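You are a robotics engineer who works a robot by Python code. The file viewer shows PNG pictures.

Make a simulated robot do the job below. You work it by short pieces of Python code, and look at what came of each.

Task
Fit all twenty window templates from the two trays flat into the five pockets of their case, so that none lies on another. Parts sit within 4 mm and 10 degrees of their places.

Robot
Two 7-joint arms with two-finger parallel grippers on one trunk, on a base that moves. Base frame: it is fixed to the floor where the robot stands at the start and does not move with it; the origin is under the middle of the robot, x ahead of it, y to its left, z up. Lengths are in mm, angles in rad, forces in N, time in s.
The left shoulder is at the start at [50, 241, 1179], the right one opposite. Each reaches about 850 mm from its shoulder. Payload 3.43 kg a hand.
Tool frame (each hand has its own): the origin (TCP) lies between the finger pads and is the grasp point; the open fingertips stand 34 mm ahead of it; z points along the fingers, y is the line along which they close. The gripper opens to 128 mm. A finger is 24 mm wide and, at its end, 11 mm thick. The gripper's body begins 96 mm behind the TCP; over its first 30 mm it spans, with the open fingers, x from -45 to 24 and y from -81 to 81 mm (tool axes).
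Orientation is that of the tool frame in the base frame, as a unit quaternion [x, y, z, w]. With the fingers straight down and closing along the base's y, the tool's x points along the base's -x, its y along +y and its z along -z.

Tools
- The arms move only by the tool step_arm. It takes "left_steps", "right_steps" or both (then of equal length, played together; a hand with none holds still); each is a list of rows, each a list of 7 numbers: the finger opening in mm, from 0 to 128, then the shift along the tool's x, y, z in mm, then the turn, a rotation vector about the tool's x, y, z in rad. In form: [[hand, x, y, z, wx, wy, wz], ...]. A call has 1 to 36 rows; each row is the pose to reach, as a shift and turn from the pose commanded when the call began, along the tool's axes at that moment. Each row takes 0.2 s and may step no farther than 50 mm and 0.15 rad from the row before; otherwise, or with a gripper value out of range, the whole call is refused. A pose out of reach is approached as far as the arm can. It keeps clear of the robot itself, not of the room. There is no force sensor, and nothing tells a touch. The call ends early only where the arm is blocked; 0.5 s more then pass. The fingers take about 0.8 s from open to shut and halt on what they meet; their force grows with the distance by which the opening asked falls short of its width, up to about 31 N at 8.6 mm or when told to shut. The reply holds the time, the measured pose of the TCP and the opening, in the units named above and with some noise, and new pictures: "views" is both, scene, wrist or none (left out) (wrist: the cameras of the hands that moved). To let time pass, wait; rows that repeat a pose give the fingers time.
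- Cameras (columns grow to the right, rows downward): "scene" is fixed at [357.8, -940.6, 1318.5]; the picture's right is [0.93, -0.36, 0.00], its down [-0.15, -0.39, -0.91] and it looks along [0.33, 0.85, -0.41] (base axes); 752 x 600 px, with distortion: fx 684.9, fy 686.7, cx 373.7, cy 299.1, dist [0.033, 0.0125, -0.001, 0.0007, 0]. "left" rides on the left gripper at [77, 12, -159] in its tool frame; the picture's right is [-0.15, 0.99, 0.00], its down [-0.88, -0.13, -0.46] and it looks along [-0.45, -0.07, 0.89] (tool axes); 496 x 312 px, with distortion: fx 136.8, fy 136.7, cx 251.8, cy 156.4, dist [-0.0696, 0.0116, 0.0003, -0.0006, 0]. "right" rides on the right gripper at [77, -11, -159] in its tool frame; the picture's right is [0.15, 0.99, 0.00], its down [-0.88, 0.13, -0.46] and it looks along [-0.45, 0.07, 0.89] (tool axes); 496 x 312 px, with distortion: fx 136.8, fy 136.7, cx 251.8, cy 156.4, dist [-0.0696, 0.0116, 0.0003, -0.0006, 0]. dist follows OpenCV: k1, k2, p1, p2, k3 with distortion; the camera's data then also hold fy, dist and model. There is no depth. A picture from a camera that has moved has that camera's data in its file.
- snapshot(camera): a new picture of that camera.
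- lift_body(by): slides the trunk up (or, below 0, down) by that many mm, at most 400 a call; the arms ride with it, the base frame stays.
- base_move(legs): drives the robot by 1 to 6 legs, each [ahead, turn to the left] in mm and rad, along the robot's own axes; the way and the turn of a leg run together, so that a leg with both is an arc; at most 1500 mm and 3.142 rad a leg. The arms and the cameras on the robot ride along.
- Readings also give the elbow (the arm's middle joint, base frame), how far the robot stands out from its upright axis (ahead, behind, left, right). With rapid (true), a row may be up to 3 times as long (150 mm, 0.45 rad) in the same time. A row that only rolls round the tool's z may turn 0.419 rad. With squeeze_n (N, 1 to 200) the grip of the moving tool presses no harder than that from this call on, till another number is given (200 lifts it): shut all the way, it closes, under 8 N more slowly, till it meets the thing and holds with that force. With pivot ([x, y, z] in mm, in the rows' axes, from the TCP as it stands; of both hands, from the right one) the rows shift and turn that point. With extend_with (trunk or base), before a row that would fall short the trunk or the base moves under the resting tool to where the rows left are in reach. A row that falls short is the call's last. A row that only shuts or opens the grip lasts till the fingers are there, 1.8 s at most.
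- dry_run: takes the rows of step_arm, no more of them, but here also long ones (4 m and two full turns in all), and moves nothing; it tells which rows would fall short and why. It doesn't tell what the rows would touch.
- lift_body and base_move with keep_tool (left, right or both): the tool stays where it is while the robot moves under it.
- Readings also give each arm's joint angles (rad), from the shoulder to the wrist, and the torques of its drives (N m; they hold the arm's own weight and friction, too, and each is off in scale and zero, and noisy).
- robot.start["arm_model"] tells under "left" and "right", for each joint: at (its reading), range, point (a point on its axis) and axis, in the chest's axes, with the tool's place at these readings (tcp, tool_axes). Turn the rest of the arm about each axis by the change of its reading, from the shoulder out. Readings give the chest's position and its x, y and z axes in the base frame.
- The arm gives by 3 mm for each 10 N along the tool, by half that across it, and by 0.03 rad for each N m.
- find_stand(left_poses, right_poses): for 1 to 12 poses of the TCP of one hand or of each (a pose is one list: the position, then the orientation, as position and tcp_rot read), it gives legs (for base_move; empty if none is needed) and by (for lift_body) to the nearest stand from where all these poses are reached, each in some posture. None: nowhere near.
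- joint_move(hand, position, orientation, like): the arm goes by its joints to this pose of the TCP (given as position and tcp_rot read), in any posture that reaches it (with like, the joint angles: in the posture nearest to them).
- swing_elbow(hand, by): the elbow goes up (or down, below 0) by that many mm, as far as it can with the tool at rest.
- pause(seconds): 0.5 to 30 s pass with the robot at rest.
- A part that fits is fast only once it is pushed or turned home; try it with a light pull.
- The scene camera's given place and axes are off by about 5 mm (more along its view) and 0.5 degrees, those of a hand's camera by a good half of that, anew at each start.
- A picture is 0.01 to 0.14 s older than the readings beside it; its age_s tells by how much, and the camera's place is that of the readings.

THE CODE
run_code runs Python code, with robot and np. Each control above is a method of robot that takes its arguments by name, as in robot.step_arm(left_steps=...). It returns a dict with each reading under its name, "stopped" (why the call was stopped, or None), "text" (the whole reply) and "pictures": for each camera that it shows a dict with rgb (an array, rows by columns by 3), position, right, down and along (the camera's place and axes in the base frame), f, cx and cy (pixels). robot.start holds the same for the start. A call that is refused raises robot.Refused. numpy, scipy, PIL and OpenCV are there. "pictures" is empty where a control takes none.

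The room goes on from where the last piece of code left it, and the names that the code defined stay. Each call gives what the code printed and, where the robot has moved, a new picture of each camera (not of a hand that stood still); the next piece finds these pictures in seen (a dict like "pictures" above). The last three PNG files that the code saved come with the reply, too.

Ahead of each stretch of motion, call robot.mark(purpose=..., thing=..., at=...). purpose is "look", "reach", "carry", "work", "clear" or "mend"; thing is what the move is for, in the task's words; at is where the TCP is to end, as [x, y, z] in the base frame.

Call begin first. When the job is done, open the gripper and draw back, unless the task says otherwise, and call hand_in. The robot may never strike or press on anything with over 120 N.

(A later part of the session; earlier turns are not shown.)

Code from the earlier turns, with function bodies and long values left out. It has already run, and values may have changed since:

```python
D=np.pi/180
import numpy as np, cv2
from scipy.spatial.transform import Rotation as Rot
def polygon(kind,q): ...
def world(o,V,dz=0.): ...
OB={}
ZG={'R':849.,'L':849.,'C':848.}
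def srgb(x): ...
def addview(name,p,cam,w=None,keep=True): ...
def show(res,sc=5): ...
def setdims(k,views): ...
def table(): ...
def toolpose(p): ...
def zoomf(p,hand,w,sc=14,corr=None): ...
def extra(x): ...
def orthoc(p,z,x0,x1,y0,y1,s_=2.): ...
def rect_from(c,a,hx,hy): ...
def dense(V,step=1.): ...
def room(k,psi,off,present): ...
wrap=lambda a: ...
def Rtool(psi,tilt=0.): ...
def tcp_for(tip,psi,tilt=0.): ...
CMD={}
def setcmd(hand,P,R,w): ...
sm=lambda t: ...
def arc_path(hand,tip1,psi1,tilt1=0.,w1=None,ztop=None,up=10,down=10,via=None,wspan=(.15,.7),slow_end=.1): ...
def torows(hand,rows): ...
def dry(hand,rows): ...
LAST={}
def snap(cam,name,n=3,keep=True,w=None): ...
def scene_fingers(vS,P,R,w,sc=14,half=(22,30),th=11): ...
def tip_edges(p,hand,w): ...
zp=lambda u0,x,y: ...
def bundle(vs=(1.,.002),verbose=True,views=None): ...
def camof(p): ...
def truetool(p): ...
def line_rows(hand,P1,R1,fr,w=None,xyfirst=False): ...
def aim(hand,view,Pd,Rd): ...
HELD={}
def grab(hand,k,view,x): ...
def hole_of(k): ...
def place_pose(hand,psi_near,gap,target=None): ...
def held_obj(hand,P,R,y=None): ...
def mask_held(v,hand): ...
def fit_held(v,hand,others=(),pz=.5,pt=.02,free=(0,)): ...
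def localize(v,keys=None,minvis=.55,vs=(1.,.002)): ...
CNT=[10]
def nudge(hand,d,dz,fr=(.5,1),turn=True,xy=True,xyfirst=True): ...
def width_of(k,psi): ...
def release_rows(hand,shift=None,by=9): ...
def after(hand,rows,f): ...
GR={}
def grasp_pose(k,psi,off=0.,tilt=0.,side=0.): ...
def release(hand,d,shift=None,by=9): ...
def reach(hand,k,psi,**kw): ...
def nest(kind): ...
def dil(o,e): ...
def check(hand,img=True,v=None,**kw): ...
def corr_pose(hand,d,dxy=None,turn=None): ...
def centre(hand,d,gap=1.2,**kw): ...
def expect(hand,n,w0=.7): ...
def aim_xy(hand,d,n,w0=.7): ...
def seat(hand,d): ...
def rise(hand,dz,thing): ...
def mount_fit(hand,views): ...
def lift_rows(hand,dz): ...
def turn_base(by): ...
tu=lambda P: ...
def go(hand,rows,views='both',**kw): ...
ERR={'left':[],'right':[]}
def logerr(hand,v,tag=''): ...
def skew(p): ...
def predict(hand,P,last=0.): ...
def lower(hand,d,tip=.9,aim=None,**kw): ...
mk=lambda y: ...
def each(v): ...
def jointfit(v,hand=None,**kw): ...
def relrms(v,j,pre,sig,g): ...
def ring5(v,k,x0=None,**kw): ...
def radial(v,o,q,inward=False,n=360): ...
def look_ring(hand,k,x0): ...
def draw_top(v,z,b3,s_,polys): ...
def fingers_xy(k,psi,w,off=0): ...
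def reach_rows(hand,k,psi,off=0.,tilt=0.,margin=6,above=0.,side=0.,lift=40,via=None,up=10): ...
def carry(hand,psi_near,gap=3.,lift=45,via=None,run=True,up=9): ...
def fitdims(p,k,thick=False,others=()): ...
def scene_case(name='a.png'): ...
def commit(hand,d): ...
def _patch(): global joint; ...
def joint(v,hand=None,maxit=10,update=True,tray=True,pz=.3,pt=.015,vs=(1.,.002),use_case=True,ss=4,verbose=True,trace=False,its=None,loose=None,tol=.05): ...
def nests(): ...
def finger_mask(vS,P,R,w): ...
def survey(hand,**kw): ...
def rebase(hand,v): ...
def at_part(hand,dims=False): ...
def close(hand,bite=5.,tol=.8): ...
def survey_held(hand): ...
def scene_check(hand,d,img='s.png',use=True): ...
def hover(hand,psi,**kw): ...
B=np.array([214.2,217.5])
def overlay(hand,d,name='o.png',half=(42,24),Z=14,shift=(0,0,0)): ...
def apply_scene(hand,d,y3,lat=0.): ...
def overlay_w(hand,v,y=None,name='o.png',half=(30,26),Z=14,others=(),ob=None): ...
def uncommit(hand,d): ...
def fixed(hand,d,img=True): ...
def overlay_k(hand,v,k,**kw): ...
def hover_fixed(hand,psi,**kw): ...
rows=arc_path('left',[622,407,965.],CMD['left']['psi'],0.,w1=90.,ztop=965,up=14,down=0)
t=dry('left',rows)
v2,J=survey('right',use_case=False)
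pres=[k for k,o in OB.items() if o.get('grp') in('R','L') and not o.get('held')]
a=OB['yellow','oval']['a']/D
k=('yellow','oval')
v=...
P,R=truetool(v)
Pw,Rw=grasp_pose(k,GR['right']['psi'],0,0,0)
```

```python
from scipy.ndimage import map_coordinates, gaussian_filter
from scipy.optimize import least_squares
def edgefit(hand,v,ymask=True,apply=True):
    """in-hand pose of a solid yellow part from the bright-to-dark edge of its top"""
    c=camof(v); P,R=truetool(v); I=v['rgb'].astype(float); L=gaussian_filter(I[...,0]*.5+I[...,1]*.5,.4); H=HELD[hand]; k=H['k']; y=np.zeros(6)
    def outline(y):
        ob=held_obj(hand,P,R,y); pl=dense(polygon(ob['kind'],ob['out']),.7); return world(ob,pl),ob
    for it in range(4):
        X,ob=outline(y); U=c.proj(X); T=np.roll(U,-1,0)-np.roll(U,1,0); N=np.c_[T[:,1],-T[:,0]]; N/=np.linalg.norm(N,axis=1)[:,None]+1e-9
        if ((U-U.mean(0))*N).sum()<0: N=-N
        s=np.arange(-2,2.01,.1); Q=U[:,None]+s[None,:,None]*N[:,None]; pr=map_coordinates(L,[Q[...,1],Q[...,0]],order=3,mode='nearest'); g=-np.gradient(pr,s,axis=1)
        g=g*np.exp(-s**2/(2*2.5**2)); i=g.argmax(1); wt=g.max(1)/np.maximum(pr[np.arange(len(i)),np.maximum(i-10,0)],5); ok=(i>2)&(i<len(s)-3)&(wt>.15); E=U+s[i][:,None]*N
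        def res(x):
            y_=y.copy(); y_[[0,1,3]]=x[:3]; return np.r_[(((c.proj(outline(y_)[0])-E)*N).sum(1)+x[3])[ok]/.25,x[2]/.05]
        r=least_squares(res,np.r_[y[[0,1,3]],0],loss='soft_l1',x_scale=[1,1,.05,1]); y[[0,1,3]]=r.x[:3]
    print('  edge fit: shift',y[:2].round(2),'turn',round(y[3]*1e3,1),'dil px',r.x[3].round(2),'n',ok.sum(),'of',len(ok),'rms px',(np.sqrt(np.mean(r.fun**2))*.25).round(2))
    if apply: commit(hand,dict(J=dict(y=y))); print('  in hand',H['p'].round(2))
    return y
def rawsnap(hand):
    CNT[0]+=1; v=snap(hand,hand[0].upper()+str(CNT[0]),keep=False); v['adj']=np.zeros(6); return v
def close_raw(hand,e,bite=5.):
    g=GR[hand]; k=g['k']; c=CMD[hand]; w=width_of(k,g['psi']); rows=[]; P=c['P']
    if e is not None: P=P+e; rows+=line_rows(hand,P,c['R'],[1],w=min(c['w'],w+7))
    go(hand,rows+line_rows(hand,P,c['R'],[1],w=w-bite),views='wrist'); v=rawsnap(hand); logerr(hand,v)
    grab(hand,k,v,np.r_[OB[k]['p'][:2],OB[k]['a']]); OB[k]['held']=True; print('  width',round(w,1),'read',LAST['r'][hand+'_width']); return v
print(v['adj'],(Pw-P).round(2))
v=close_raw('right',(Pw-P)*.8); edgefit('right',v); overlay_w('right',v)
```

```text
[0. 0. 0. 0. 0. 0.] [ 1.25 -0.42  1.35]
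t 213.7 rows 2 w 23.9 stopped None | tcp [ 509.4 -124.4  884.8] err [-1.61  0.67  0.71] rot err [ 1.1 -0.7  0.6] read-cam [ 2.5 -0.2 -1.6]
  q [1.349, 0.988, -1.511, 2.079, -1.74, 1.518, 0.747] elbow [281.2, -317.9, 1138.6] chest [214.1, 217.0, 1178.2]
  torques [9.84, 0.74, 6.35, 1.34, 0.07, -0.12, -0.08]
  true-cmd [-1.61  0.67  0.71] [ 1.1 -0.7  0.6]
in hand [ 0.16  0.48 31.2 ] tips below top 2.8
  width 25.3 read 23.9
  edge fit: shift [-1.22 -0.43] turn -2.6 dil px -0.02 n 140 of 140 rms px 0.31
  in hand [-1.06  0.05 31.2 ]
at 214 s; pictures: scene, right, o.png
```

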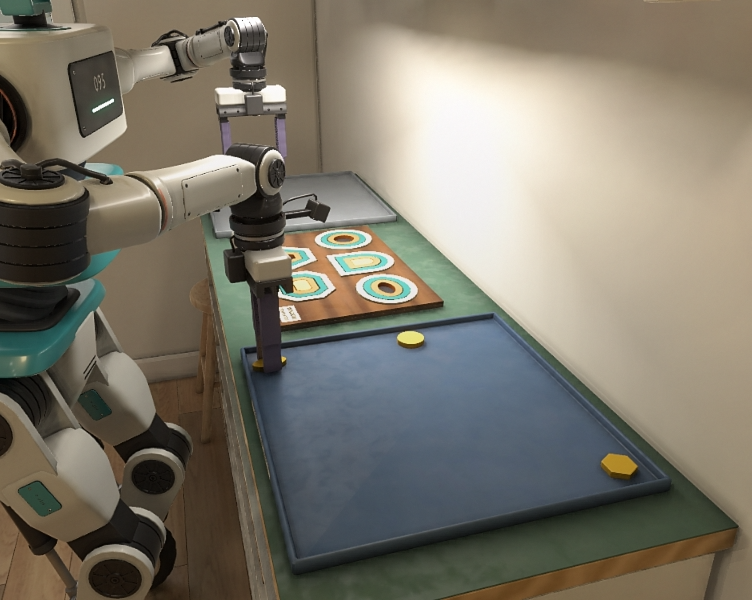

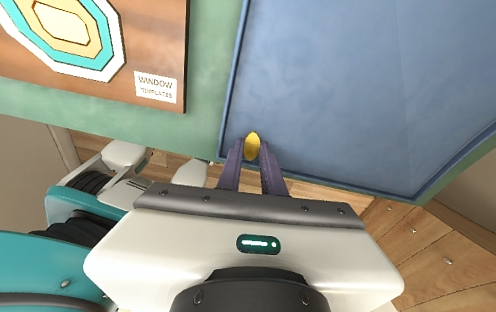

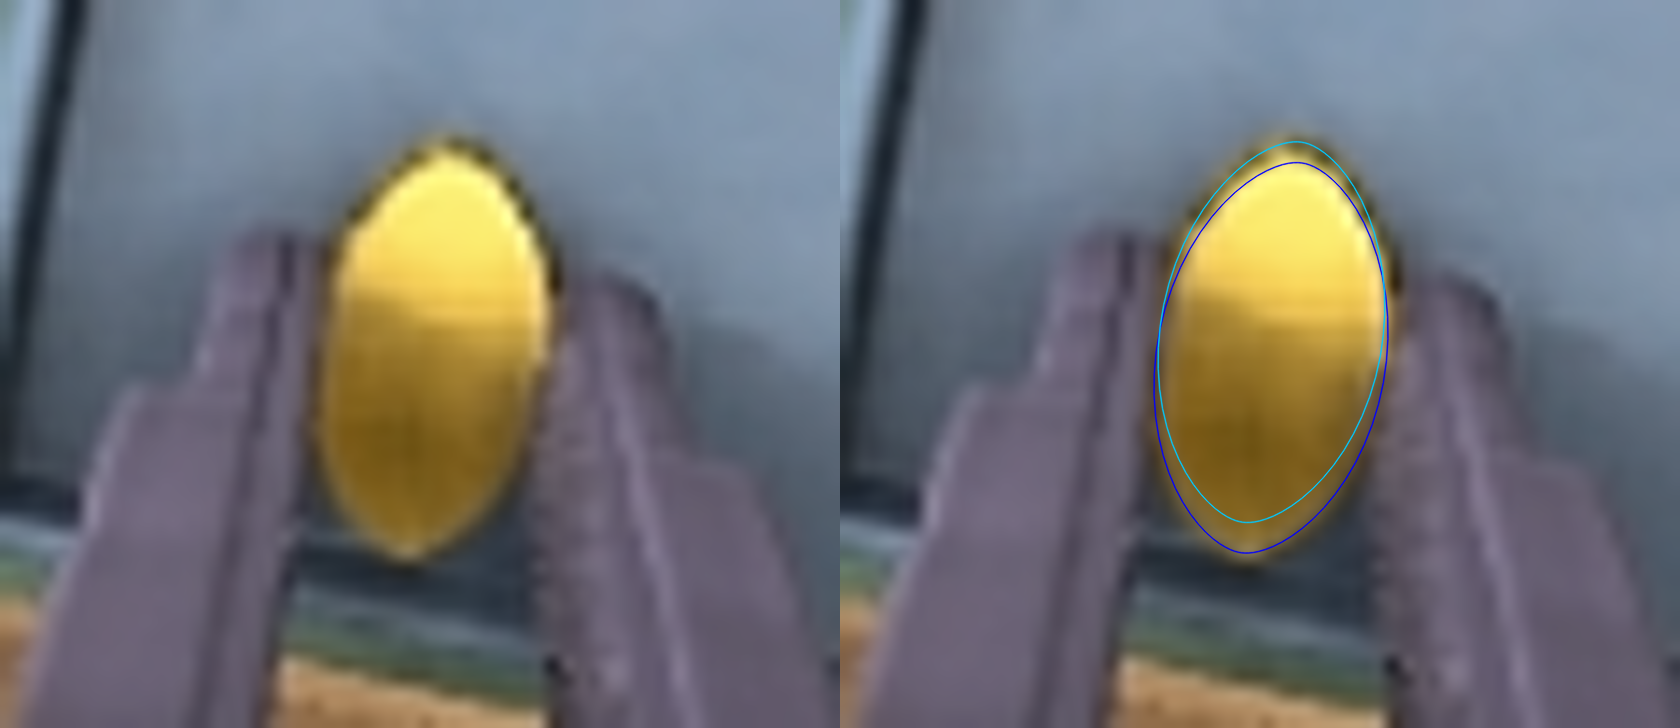

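```python
HELD['right']['p'][2]=30.7; edgefit('right',v)
TURN=.70; q=Rot.from_euler('z',-TURN*1.02).apply(np.r_[OB['orange','oval']['p'][:2]-B,0])[:2]+B; ps=OB['orange','oval']['a']; ps=(ps+np.pi/2+np.pi/2)%np.pi-np.pi; print(q,ps/D)
rows=arc_path('right',np.r_[q,ZG['R']+42],ps-TURN*1.02,0.,ztop=ZG['R']+42,up=12,down=0); t=dry('right',rows); print(t,len(rows),rows[-1][3]/D)
if t=='every row is in reach' and abs(ps/D+92)<5:
    robot.mark(purpose='carry',thing='yellow oval window template',at=[754.,44.,ZG['R']+76.])
    go('right',rows,views='none'); r_=turn_base(TURN)
```

```text
edge fit: shift [ 0.21 -0.02] turn 1.7 dil px -0.05 n 140 of 140 rms px 0.3
  in hand [-0.85  0.03 30.7 ]
[ 509.06417391 -267.1775106 ] -91.35023709256748
every row is in reach 11 -132.25942366490827
t 216.2 rows 11 w 23.9 stopped None
  q [1.414, 1.218, -1.421, 1.833, -1.616, 1.588, -0.536] elbow [216.5, -335.6, 1158.1] chest [214.1, 216.9, 1178.2]
  torques [9.18, 1.06, 6.73, 1.17, 0.06, -0.08, 0.0]
t: 218.7
left_position: [401.9, 624.5, 1000.2]
left_tcp_rot: [0.44, 0.898, 0.0, -0.002]
left_width: 90.0
left_joint angles: [1.449, 1.332, -1.222, 2.285, 1.702, -1.768, -0.33]
left_joint torques: [10.68, 0.25, 3.52, -0.76, 0.03, -0.14, 0.05]
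left_elbow: [149.2, 769.7, 1178.4]
right_position: [752.0, 35.3, 930.6]
right_tcp_rot: [0.72, 0.694, 0.003, 0.001]
right_width: 23.9
right_joint angles: [1.433, 1.222, -1.45, 1.841, -1.621, 1.567, -0.538]
right_joint torques: [8.89, 0.8, 6.28, 0.59, -0.01, 0.01, -0.02]
right_elbow: [570.0, -205.0, 1164.4]
trunk travel left (down, up): [-352.0, 49.0]
robot x, y, heading: [210.3, 215.1, 0.376]
stands out: [500.0, 280.0, 603.0, 589.0]
chest position: [214.3, 217.0, 1181.3]
chest axes: [[0.9289, 0.3702, -0.0001], [-0.3702, 0.9289, -0.0001], [0.0, 0.0002, 1.0]]
left rides to [404.8 624.7 999. ] read [401.9, 624.5, 1000.2]
right rides to [751.3  35.5 929.6] read [752.0, 35.3, 930.6]
at 219 s; pictures: scene, right, left
```

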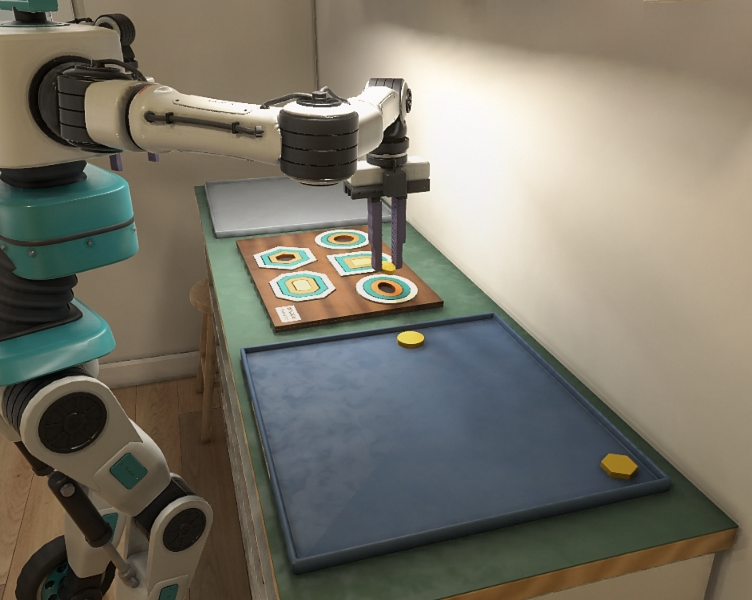

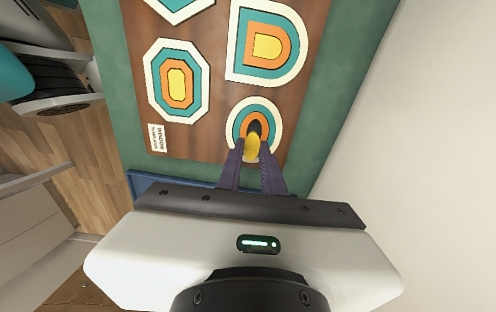

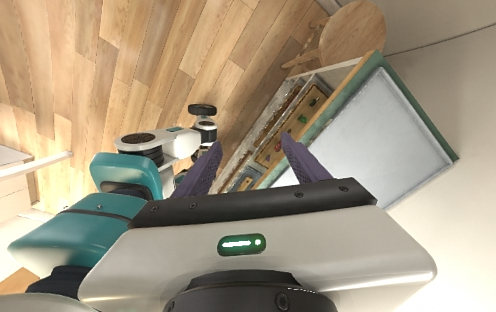

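```python
v=survey_held('right'); rebase('right',v); edgefit('right',v,apply=False)
d=hover_fixed('right',-91.4*D,gap=2.5,lift=22,up=0); edgefit('right',d['v'],apply=False)
```

```text
R100: 4 groups adj [-0.4  0.3 -0.  -0.  -0.9  0.1] sd [0.07 0.06 0.05] its 7 last 0.08 moved {('teal', 'oval'): [0.16, 0.32, -0.46], ('yellow', 'oct'): [-0.31, -0.36, -1.81], 'case': [-0.81, 0.07, 0.12]}
  rebase [-0.46 -0.26  0.34] [ 3.2 -4.1  3.3]
  edge fit: shift [0.6 0.2] turn 26.1 dil px -0.15 n 123 of 140 rms px 0.26
t 219.8 rows 4 w 23.9 stopped None | tcp [754.8  45.7 896.1] err [0.44 0.8  0.01] rot err [ 0.9 -4.7  2.7] read-cam [-0.5 -0.4  0. ]
  q [1.368, 1.18, -1.478, 1.812, -1.67, 1.494, -0.538] elbow [579.1, -197.5, 1154.3] chest [214.3, 216.9, 1181.3]
  torques [9.29, 1.8, 6.15, 1.24, 0.07, -0.19, -0.06]
  R101: 4 groups adj [-0.3 -0.4 -0.1  0.9 -2.5 -1.2] sd [0.06 0.04 0.04] its 10 last 0.04 moved {'case': [-0.89, 0.04, -0.29]}
  to hole [ 0.37 -0.4 ] (pocket [-0.07 -0.83]) turn -10.8 mrad; bottom 2.30 over rim; tips 6.62; part tilt [ 3. -3.] slip [-1.024  0.101  0.057  0.008  0.002 -0.21 ] [23s]
  true-cmd [-0.39  1.21 -0.13] [ 1.4 -1.9  2.6]
  FIXED to hole [ 0.45 -1.43] (pocket [ 0.01 -1.85]) turn -2.6; bottom 2.36; tips 6.62
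  scene: nest [0.58 0.35] held lateral 0.17 lower by -0.77 sd [0.19 0.08] n 1551.0
  edge fit: shift [-0.01  0.07] turn 9.7 dil px -0.02 n 140 of 140 rms px 0.24
at 220 s; pictures: scene, right, o.png, s.png
```

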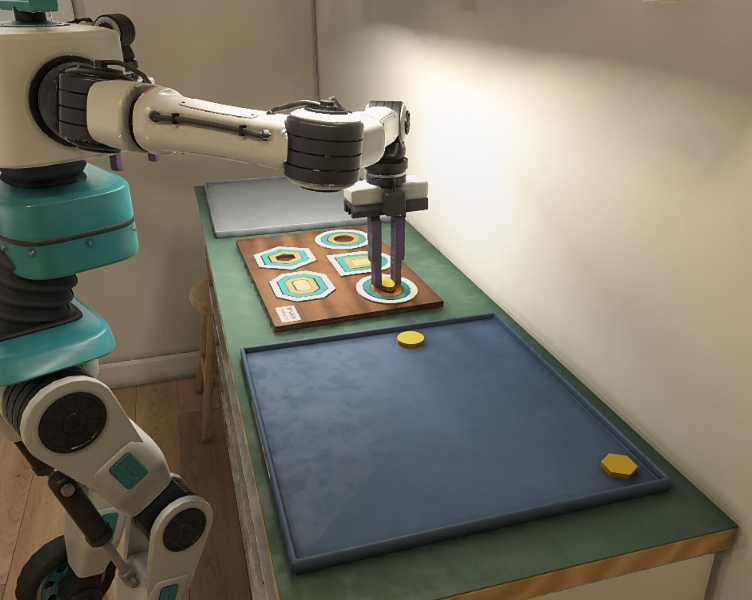

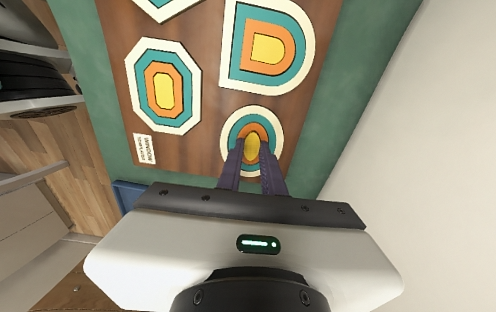

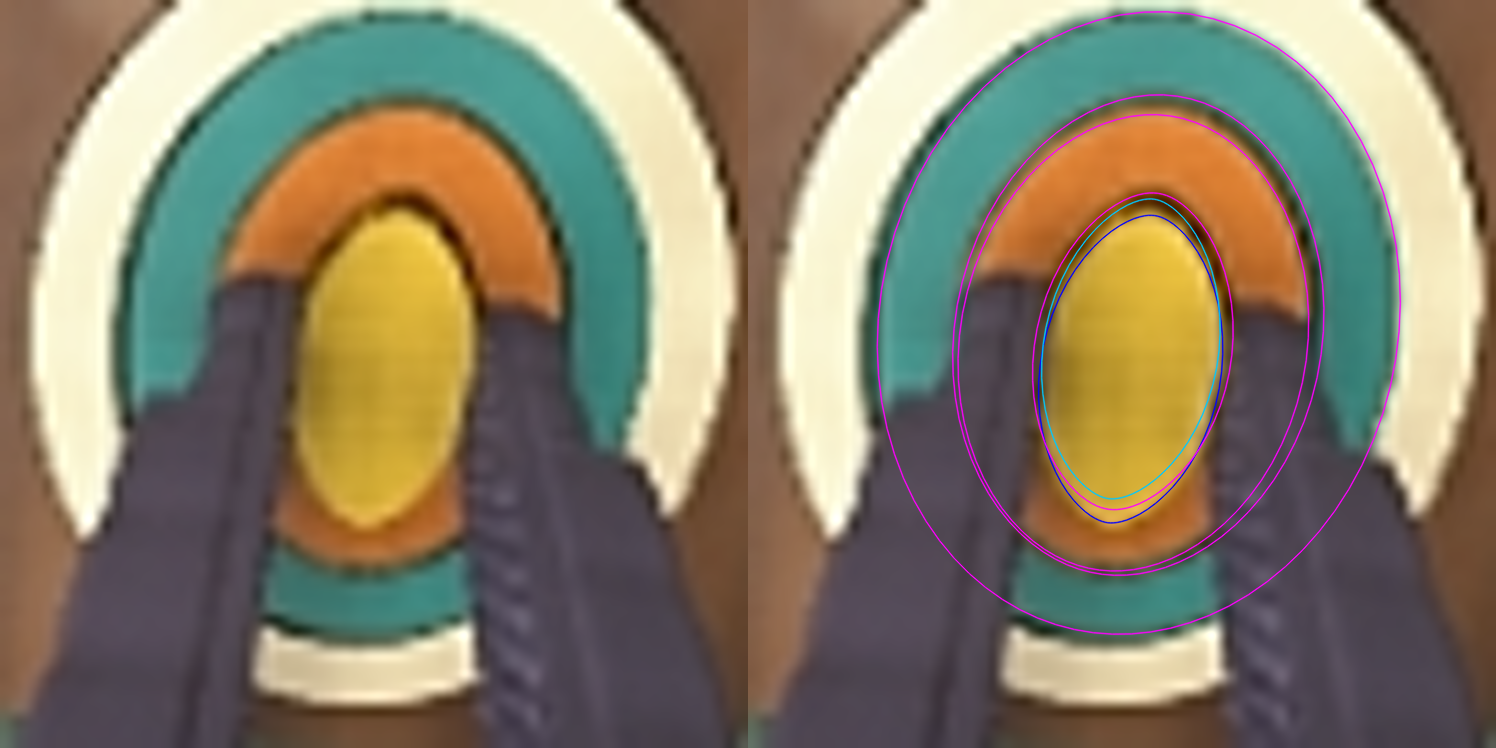

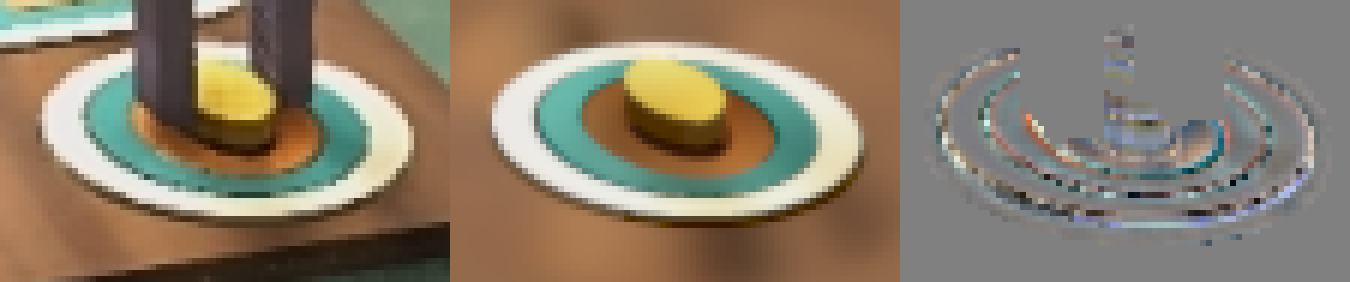

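```python
apply_scene('right',d,-.5)
print(predict('right',CMD['right']['P'],last=.3), ERR['right'][-1][1])
d=lower('right',d,tip=.6,dxy=np.array([.2,-1.2]),turn=False); d=fixed('right',d); _=scene_check('right',d,use=False); edgefit('right',d['v'],apply=False)
```

```text
-> to hole [ 0.48 -1.64] bottom 2.86
[-0.24563669  0.8150093  -0.07918543] [-0.38658719  1.21254764 -0.1296428 ]
  shift [ 0.2 -1.2  0. ] -6.07
t 220.7 rows 3 w 23.9 stopped None | tcp [754.9  43.5 891.4] err [ 0.35 -0.2   1.39] rot err [ 3.5 -5.   2.3] read-cam [-1.2  0.8 -0.9]
  q [1.358, 1.183, -1.482, 1.81, -1.677, 1.48, -0.541] elbow [578.1, -200.2, 1157.2] chest [214.3, 216.9, 1181.3]
  torques [9.17, 1.06, 6.23, 0.92, 0.08, -0.01, 0.0]
  R102: 4 groups adj [-0.6 -1.2  0.6 -0.7 -1.6 -0.5] sd [0.06 0.05 0.04] its 10 last 0.05 moved {'case': [-0.63, 0.09, -0.25]}
  to hole [0.27 1.55] (pocket [-0.18  1.2 ]) turn -5.3 mrad; bottom -2.71 over rim; tips 1.05; part tilt [ 4. -4.] slip [-1.252  0.249  0.027  0.003  0.002 -0.18 ] [50s]
  true-cmd [-0.64  0.37  0.41] [ 2.6 -3.4  1.9]
  FIXED to hole [0.5  0.29] (pocket [ 0.04 -0.06]) turn -1.9; bottom -2.68; tips 1.05
  scene: nest [0.53 0.49] held lateral -0.03 lower by -0.55 sd [0.2  0.07] n 1468.0
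  edge fit: shift [-0.03  0.1 ] turn 8.1 dil px -0.06 n 140 of 140 rms px 0.25
at 221 s; pictures: scene, right, h.png, o.png, s.png
```

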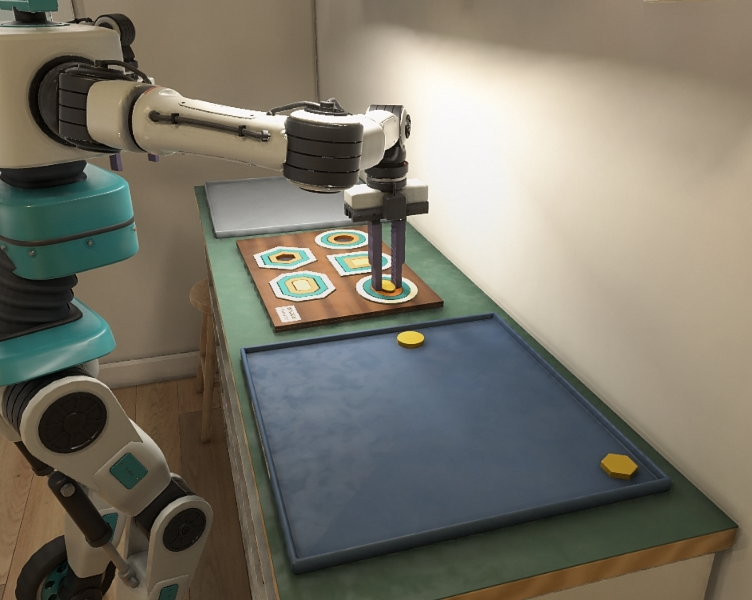

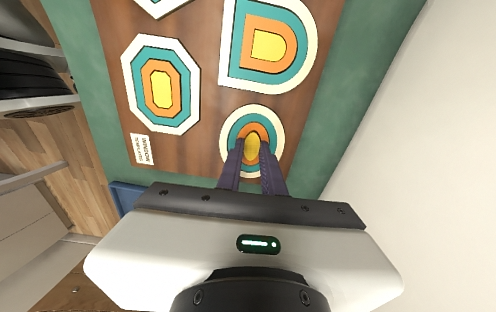

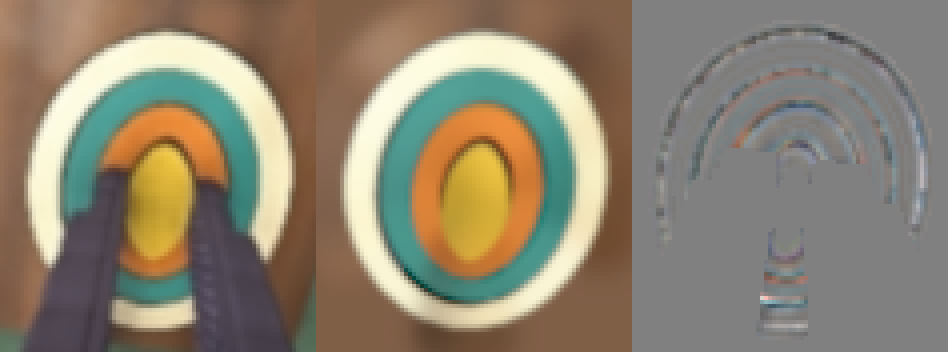

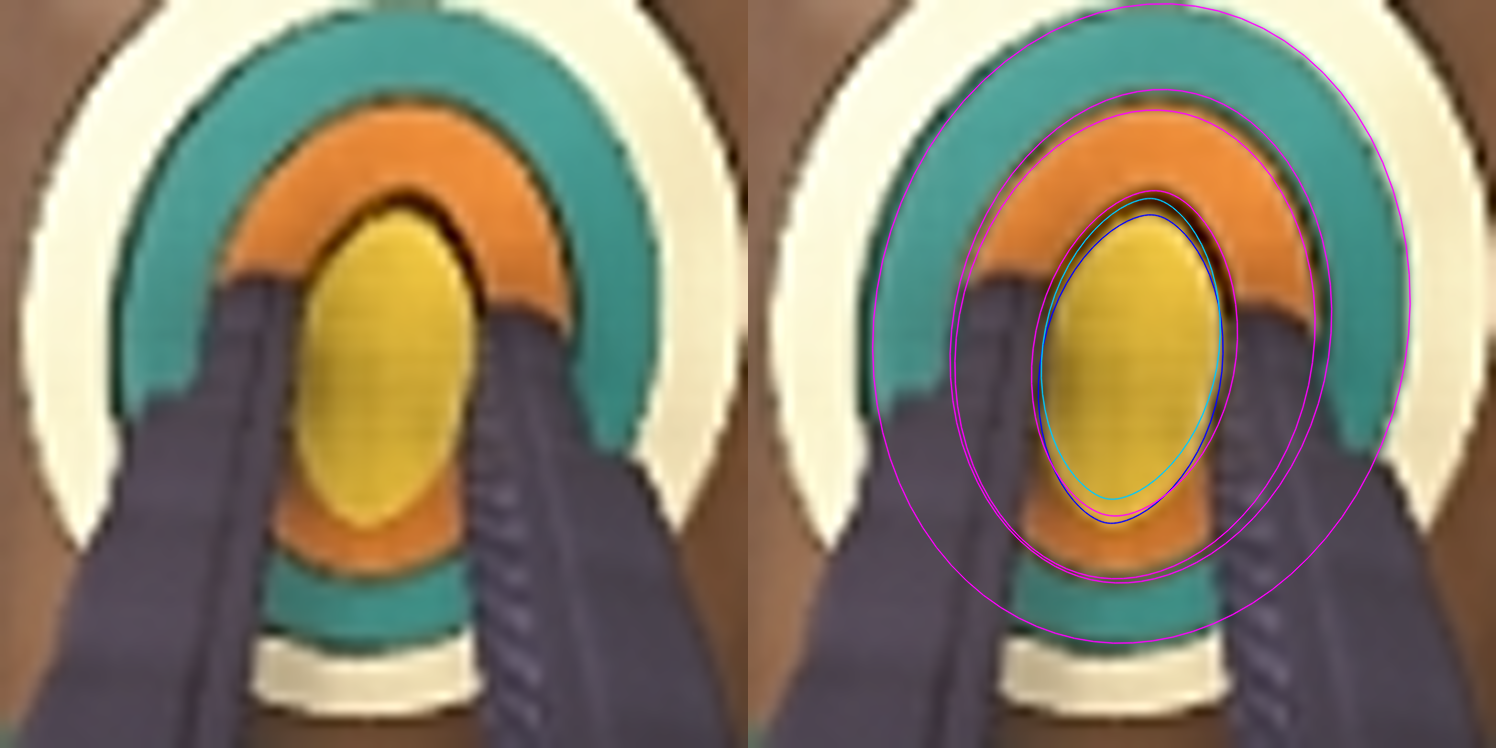

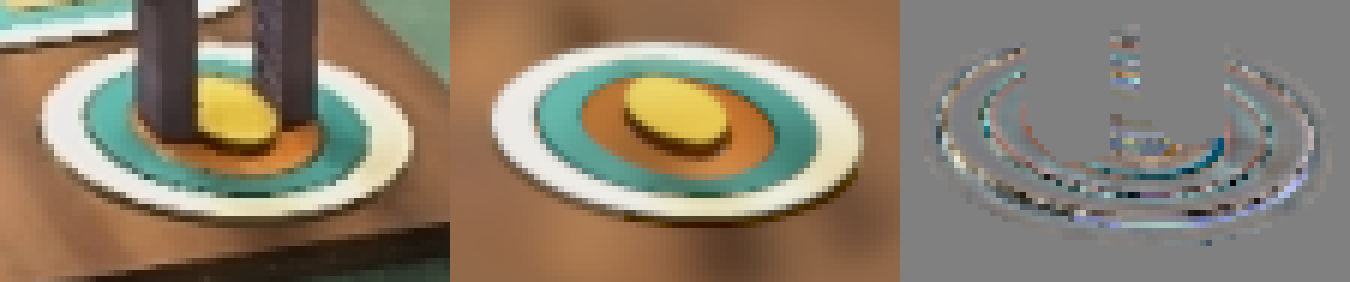

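```python
release('right',d,by=8); scene_case()
pres=[k for k,o in OB.items() if o.get('grp') in('R','L') and not o.get('held')]; print(pres)
print(np.round(room(('yellow','circle'),-91*D,0,pres),1))
```

```text
t 221.5 rows 1 w 31.3 stopped None
  q [1.358, 1.183, -1.482, 1.81, -1.676, 1.48, -0.541] elbow [578.1, -200.2, 1157.2] chest [214.3, 216.9, 1181.3]
  torques [9.02, 1.76, 6.39, 1.73, 0.05, -0.12, -0.02]
[('yellow', 'circle'), ('yellow', 'hex')]
[39.3 99.  99. ]
at 222 s; pictures: scene, right, a.png
```

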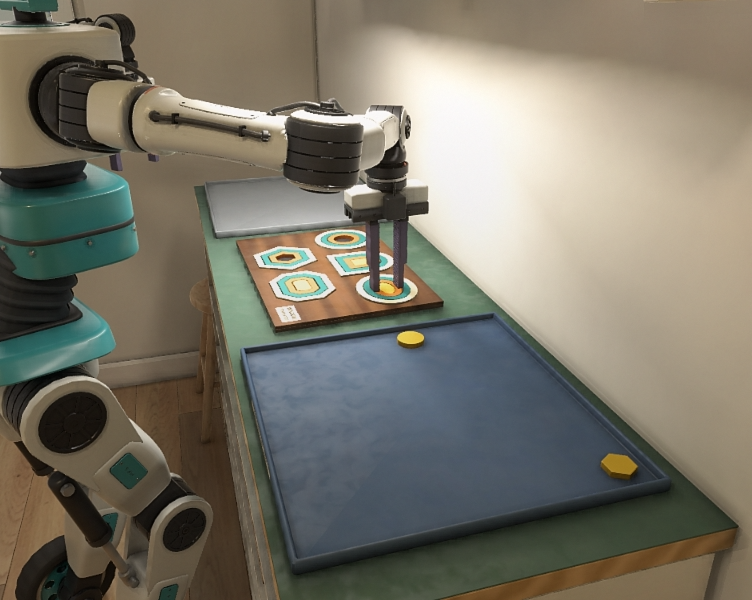

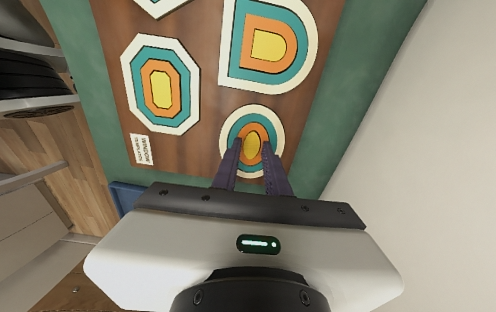

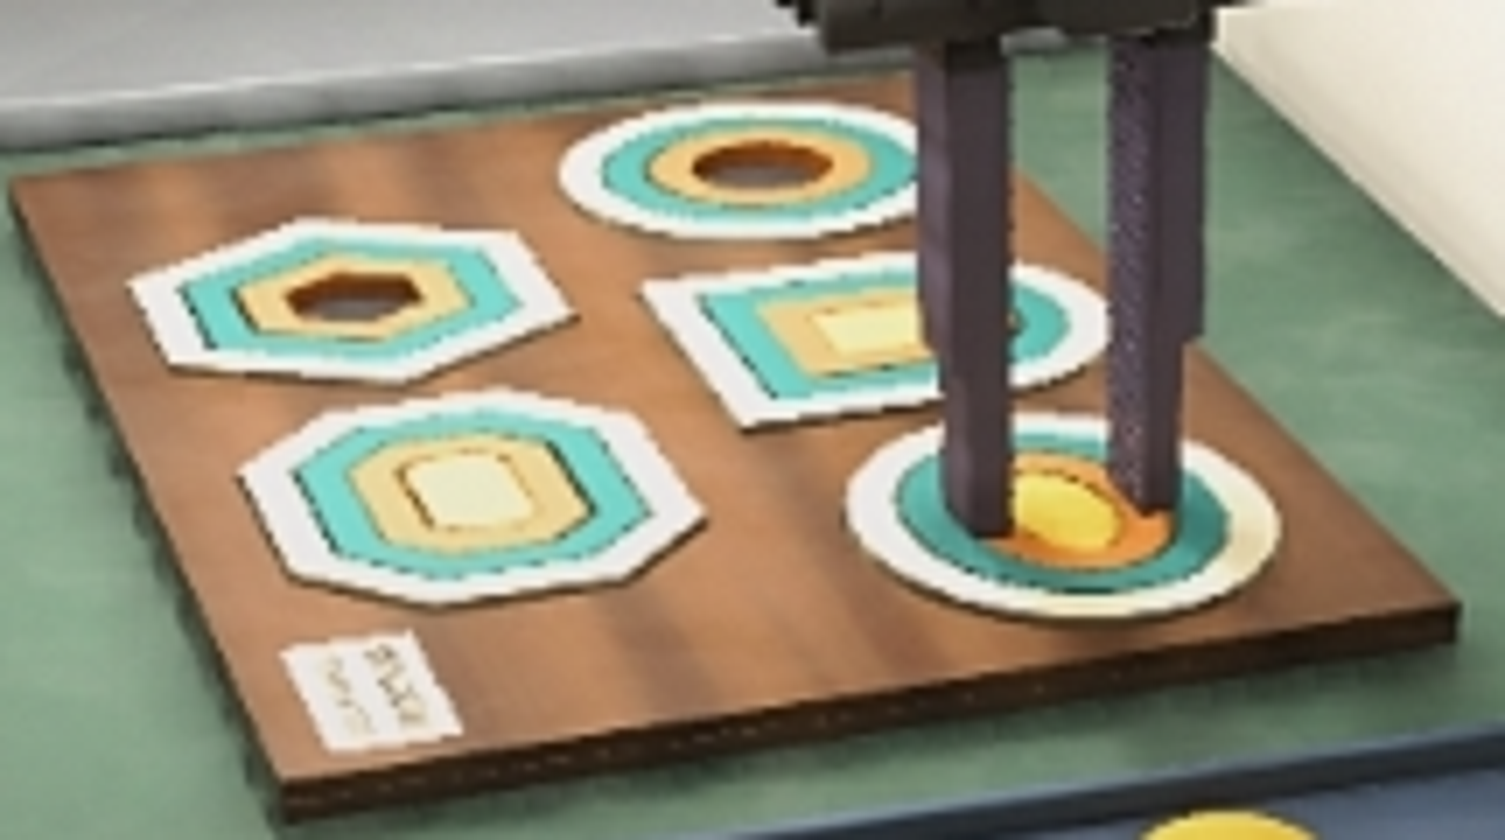

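```python
k=('yellow','circle'); v=reach('right',k,CMD['right']['psi'],lift=35); overlay_k('right',v,k)
```

```text
t 223.8 rows 10 w 51.2 stopped None | tcp [ 720.8 -134.1  883.8] err [ 0.61 -0.81 -0.43] rot err [-0.4 -2.5  1.9] read-cam [-0.9  0.6  0. ]
  q [1.267, 1.644, -1.48, 1.838, -1.607, 1.358, -0.972] elbow [461.8, -277.7, 1188.9] chest [214.3, 216.9, 1181.3]
  torques [4.55, 3.42, 6.25, 0.31, 0.02, -0.18, -0.04]
  R103: 2 groups adj [-0.6  0.2 -0.3  0.6 -1.  -0.9] sd [0.1  0.07 0.12] its 7 last 0.08 moved {('cream', 'oval'): [0.4, -0.39, 6.6], ('orange', 'oval'): [0.16, 1.02, 2.03]}
  true-cmd [-0.13 -0.85 -0.06] [ 0.  -1.2  2.3]
  size [19.65] 0 -> [19.52] 0.0 at [-0.    0.35]
  to grasp (tool axes) [1.25 0.35 0.19] rot [-0.   1.2 -2.3]
at 224 s; pictures: scene, right, g.png, o.png
```

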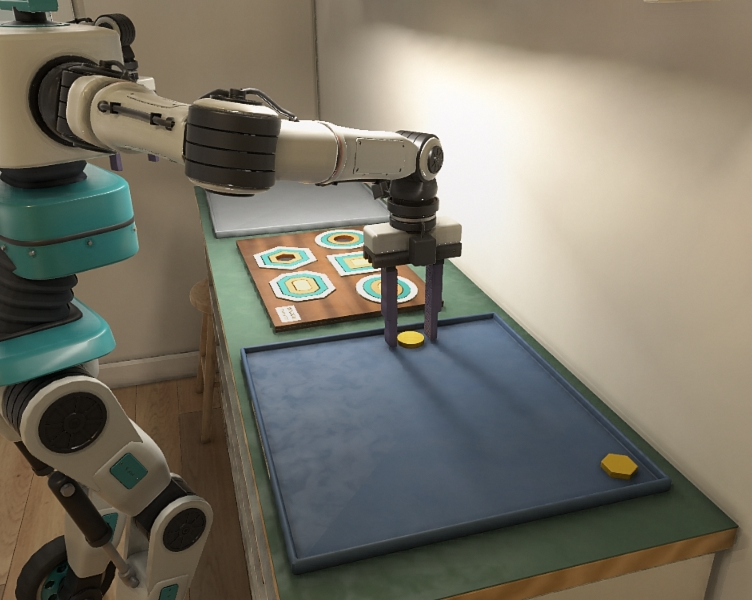

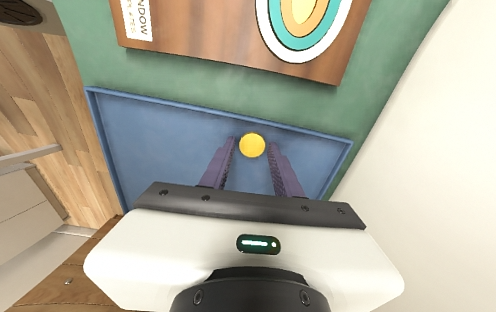

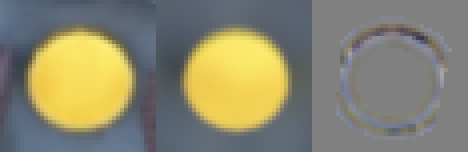

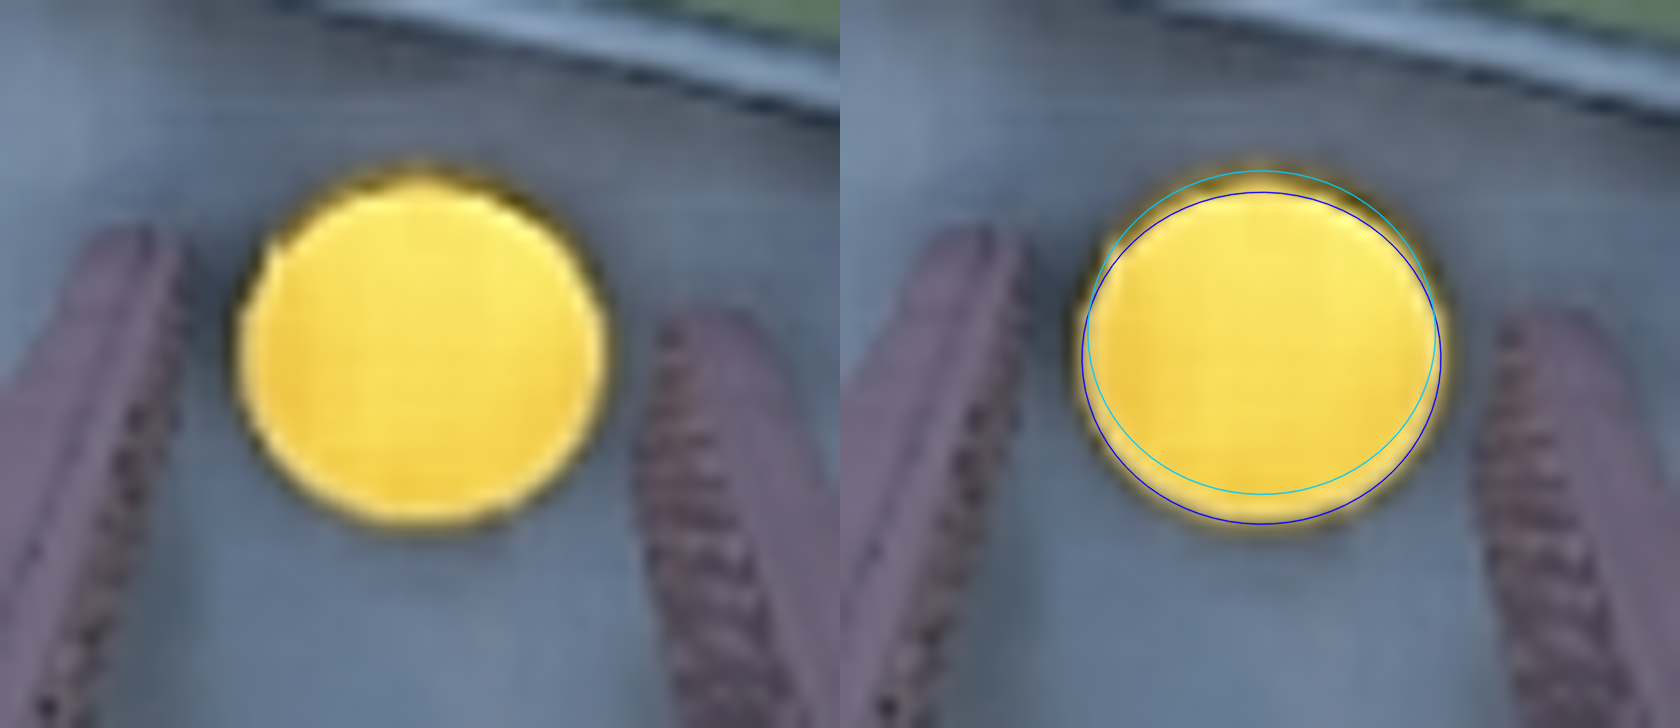

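```python
v=close('right'); edgefit('right',v); overlay_w('right',v)
```

```text
t 224.5 rows 1 w 37.2 stopped None | tcp [ 720.8 -134.1  883.7] err [ 0.61 -0.84 -0.51] rot err [-0.6 -2.5  1.9] read-cam [-0.9  0.5  0. ]
  q [1.267, 1.644, -1.48, 1.838, -1.607, 1.358, -0.972] elbow [461.8, -277.7, 1188.9] chest [214.3, 216.9, 1181.3]
  torques [4.46, 3.32, 6.25, 0.68, 0.09, -0.12, -0.05]
  R104: 1 groups adj [-0.5  0.1 -0.1  0.7 -0.2  0.1] sd [0.1  0.08 0.11] its 7 last 0.14 moved {}
  true-cmd [ 0.04 -0.84 -0.47] [ 0.1 -2.3  1.7]
in hand [ 1.22  0.12 30.09] tips below top 3.91
  width 39.3 read 37.2 part moved [0. 0.]
  edge fit: shift [ 0.1  -0.21] turn -0.0 dil px -0.08 n 144 of 144 rms px 0.21
  in hand [ 1.32 -0.09 30.09]
at 225 s; pictures: scene, right, o.png
```

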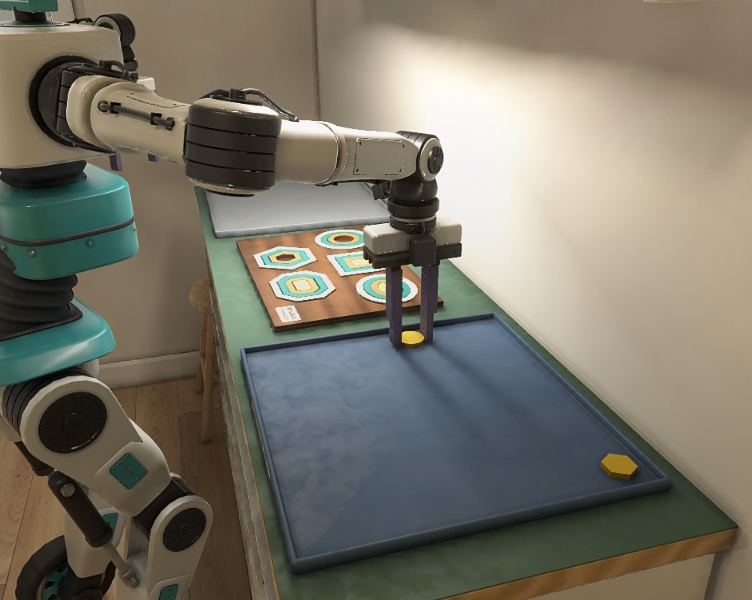

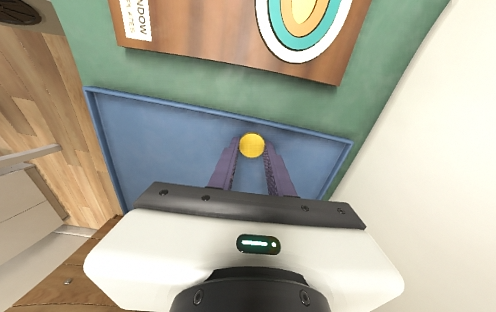

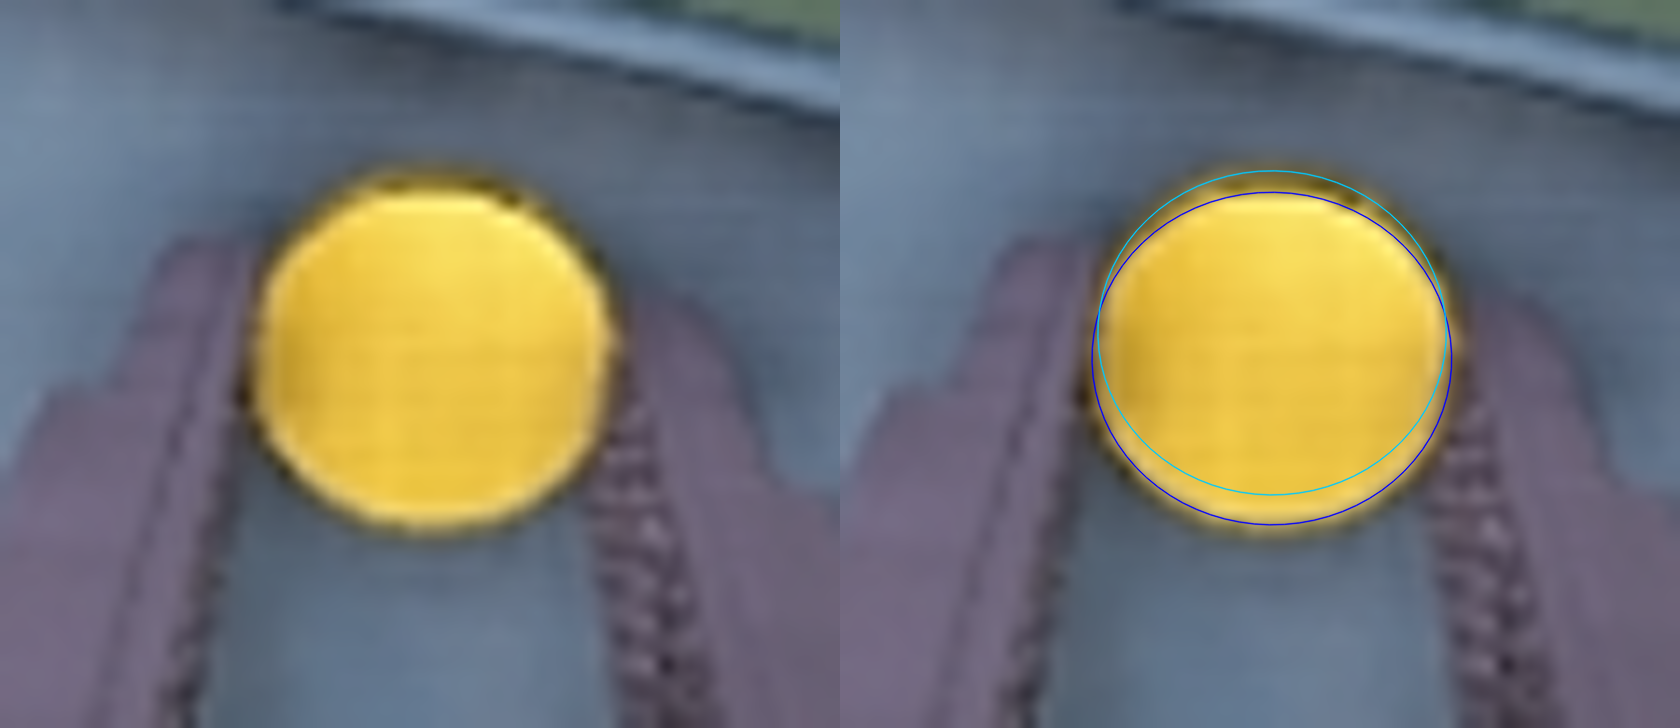

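```python
d=hover_fixed('right',CMD['right']['psi'],gap=2.5); edgefit('right',d['v'],apply=False)
```

```text
t 227.8 rows 15 w 37.2 stopped None | tcp [769.2 305.2 895.1] err [1.24 0.3  0.02] rot err [ 0.4 -1.1  3.8] read-cam [-1.9 -0.4 -0.4]
  q [1.44, 0.398, -1.508, 1.285, -1.693, 1.548, -0.286] elbow [655.7, 26.6, 1139.7] chest [212.9, 217.9, 1178.1]
  torques [14.73, 0.31, 6.02, 1.65, -0.01, -0.13, -0.03]
  R105: 3 groups adj [-0.7  0.4 -0.5  0.1 -2.7 -1.1] sd [0.1  0.09 0.09] its 10 last 0.11 moved {'case': [-0.5, 0.42, 1.61]}
  to hole [-0.95  0.43] (pocket [-2.03 -0.64]) turn 0.0 mrad; bottom 2.73 over rim; tips 6.42; part tilt [-4.  2.] slip [-0.125  0.171  0.03   0.     0.002 -0.125] [20s]
  true-cmd [0.05 0.02 0.66] [0.1 1.8 3.5]
  FIXED to hole [-0.78  0.31] (pocket [-1.87 -0.77]) turn 0.0; bottom 2.76; tips 6.42
  scene: nest [ 0.01 -0.13] held lateral -0.14 lower by -0.92 sd [0.36 0.06] n 1073.0
  edge fit: shift [-0.03  0.03] turn 0.0 dil px -0.08 n 144 of 144 rms px 0.21
at 228 s; pictures: scene, right, o.png, s.png
```

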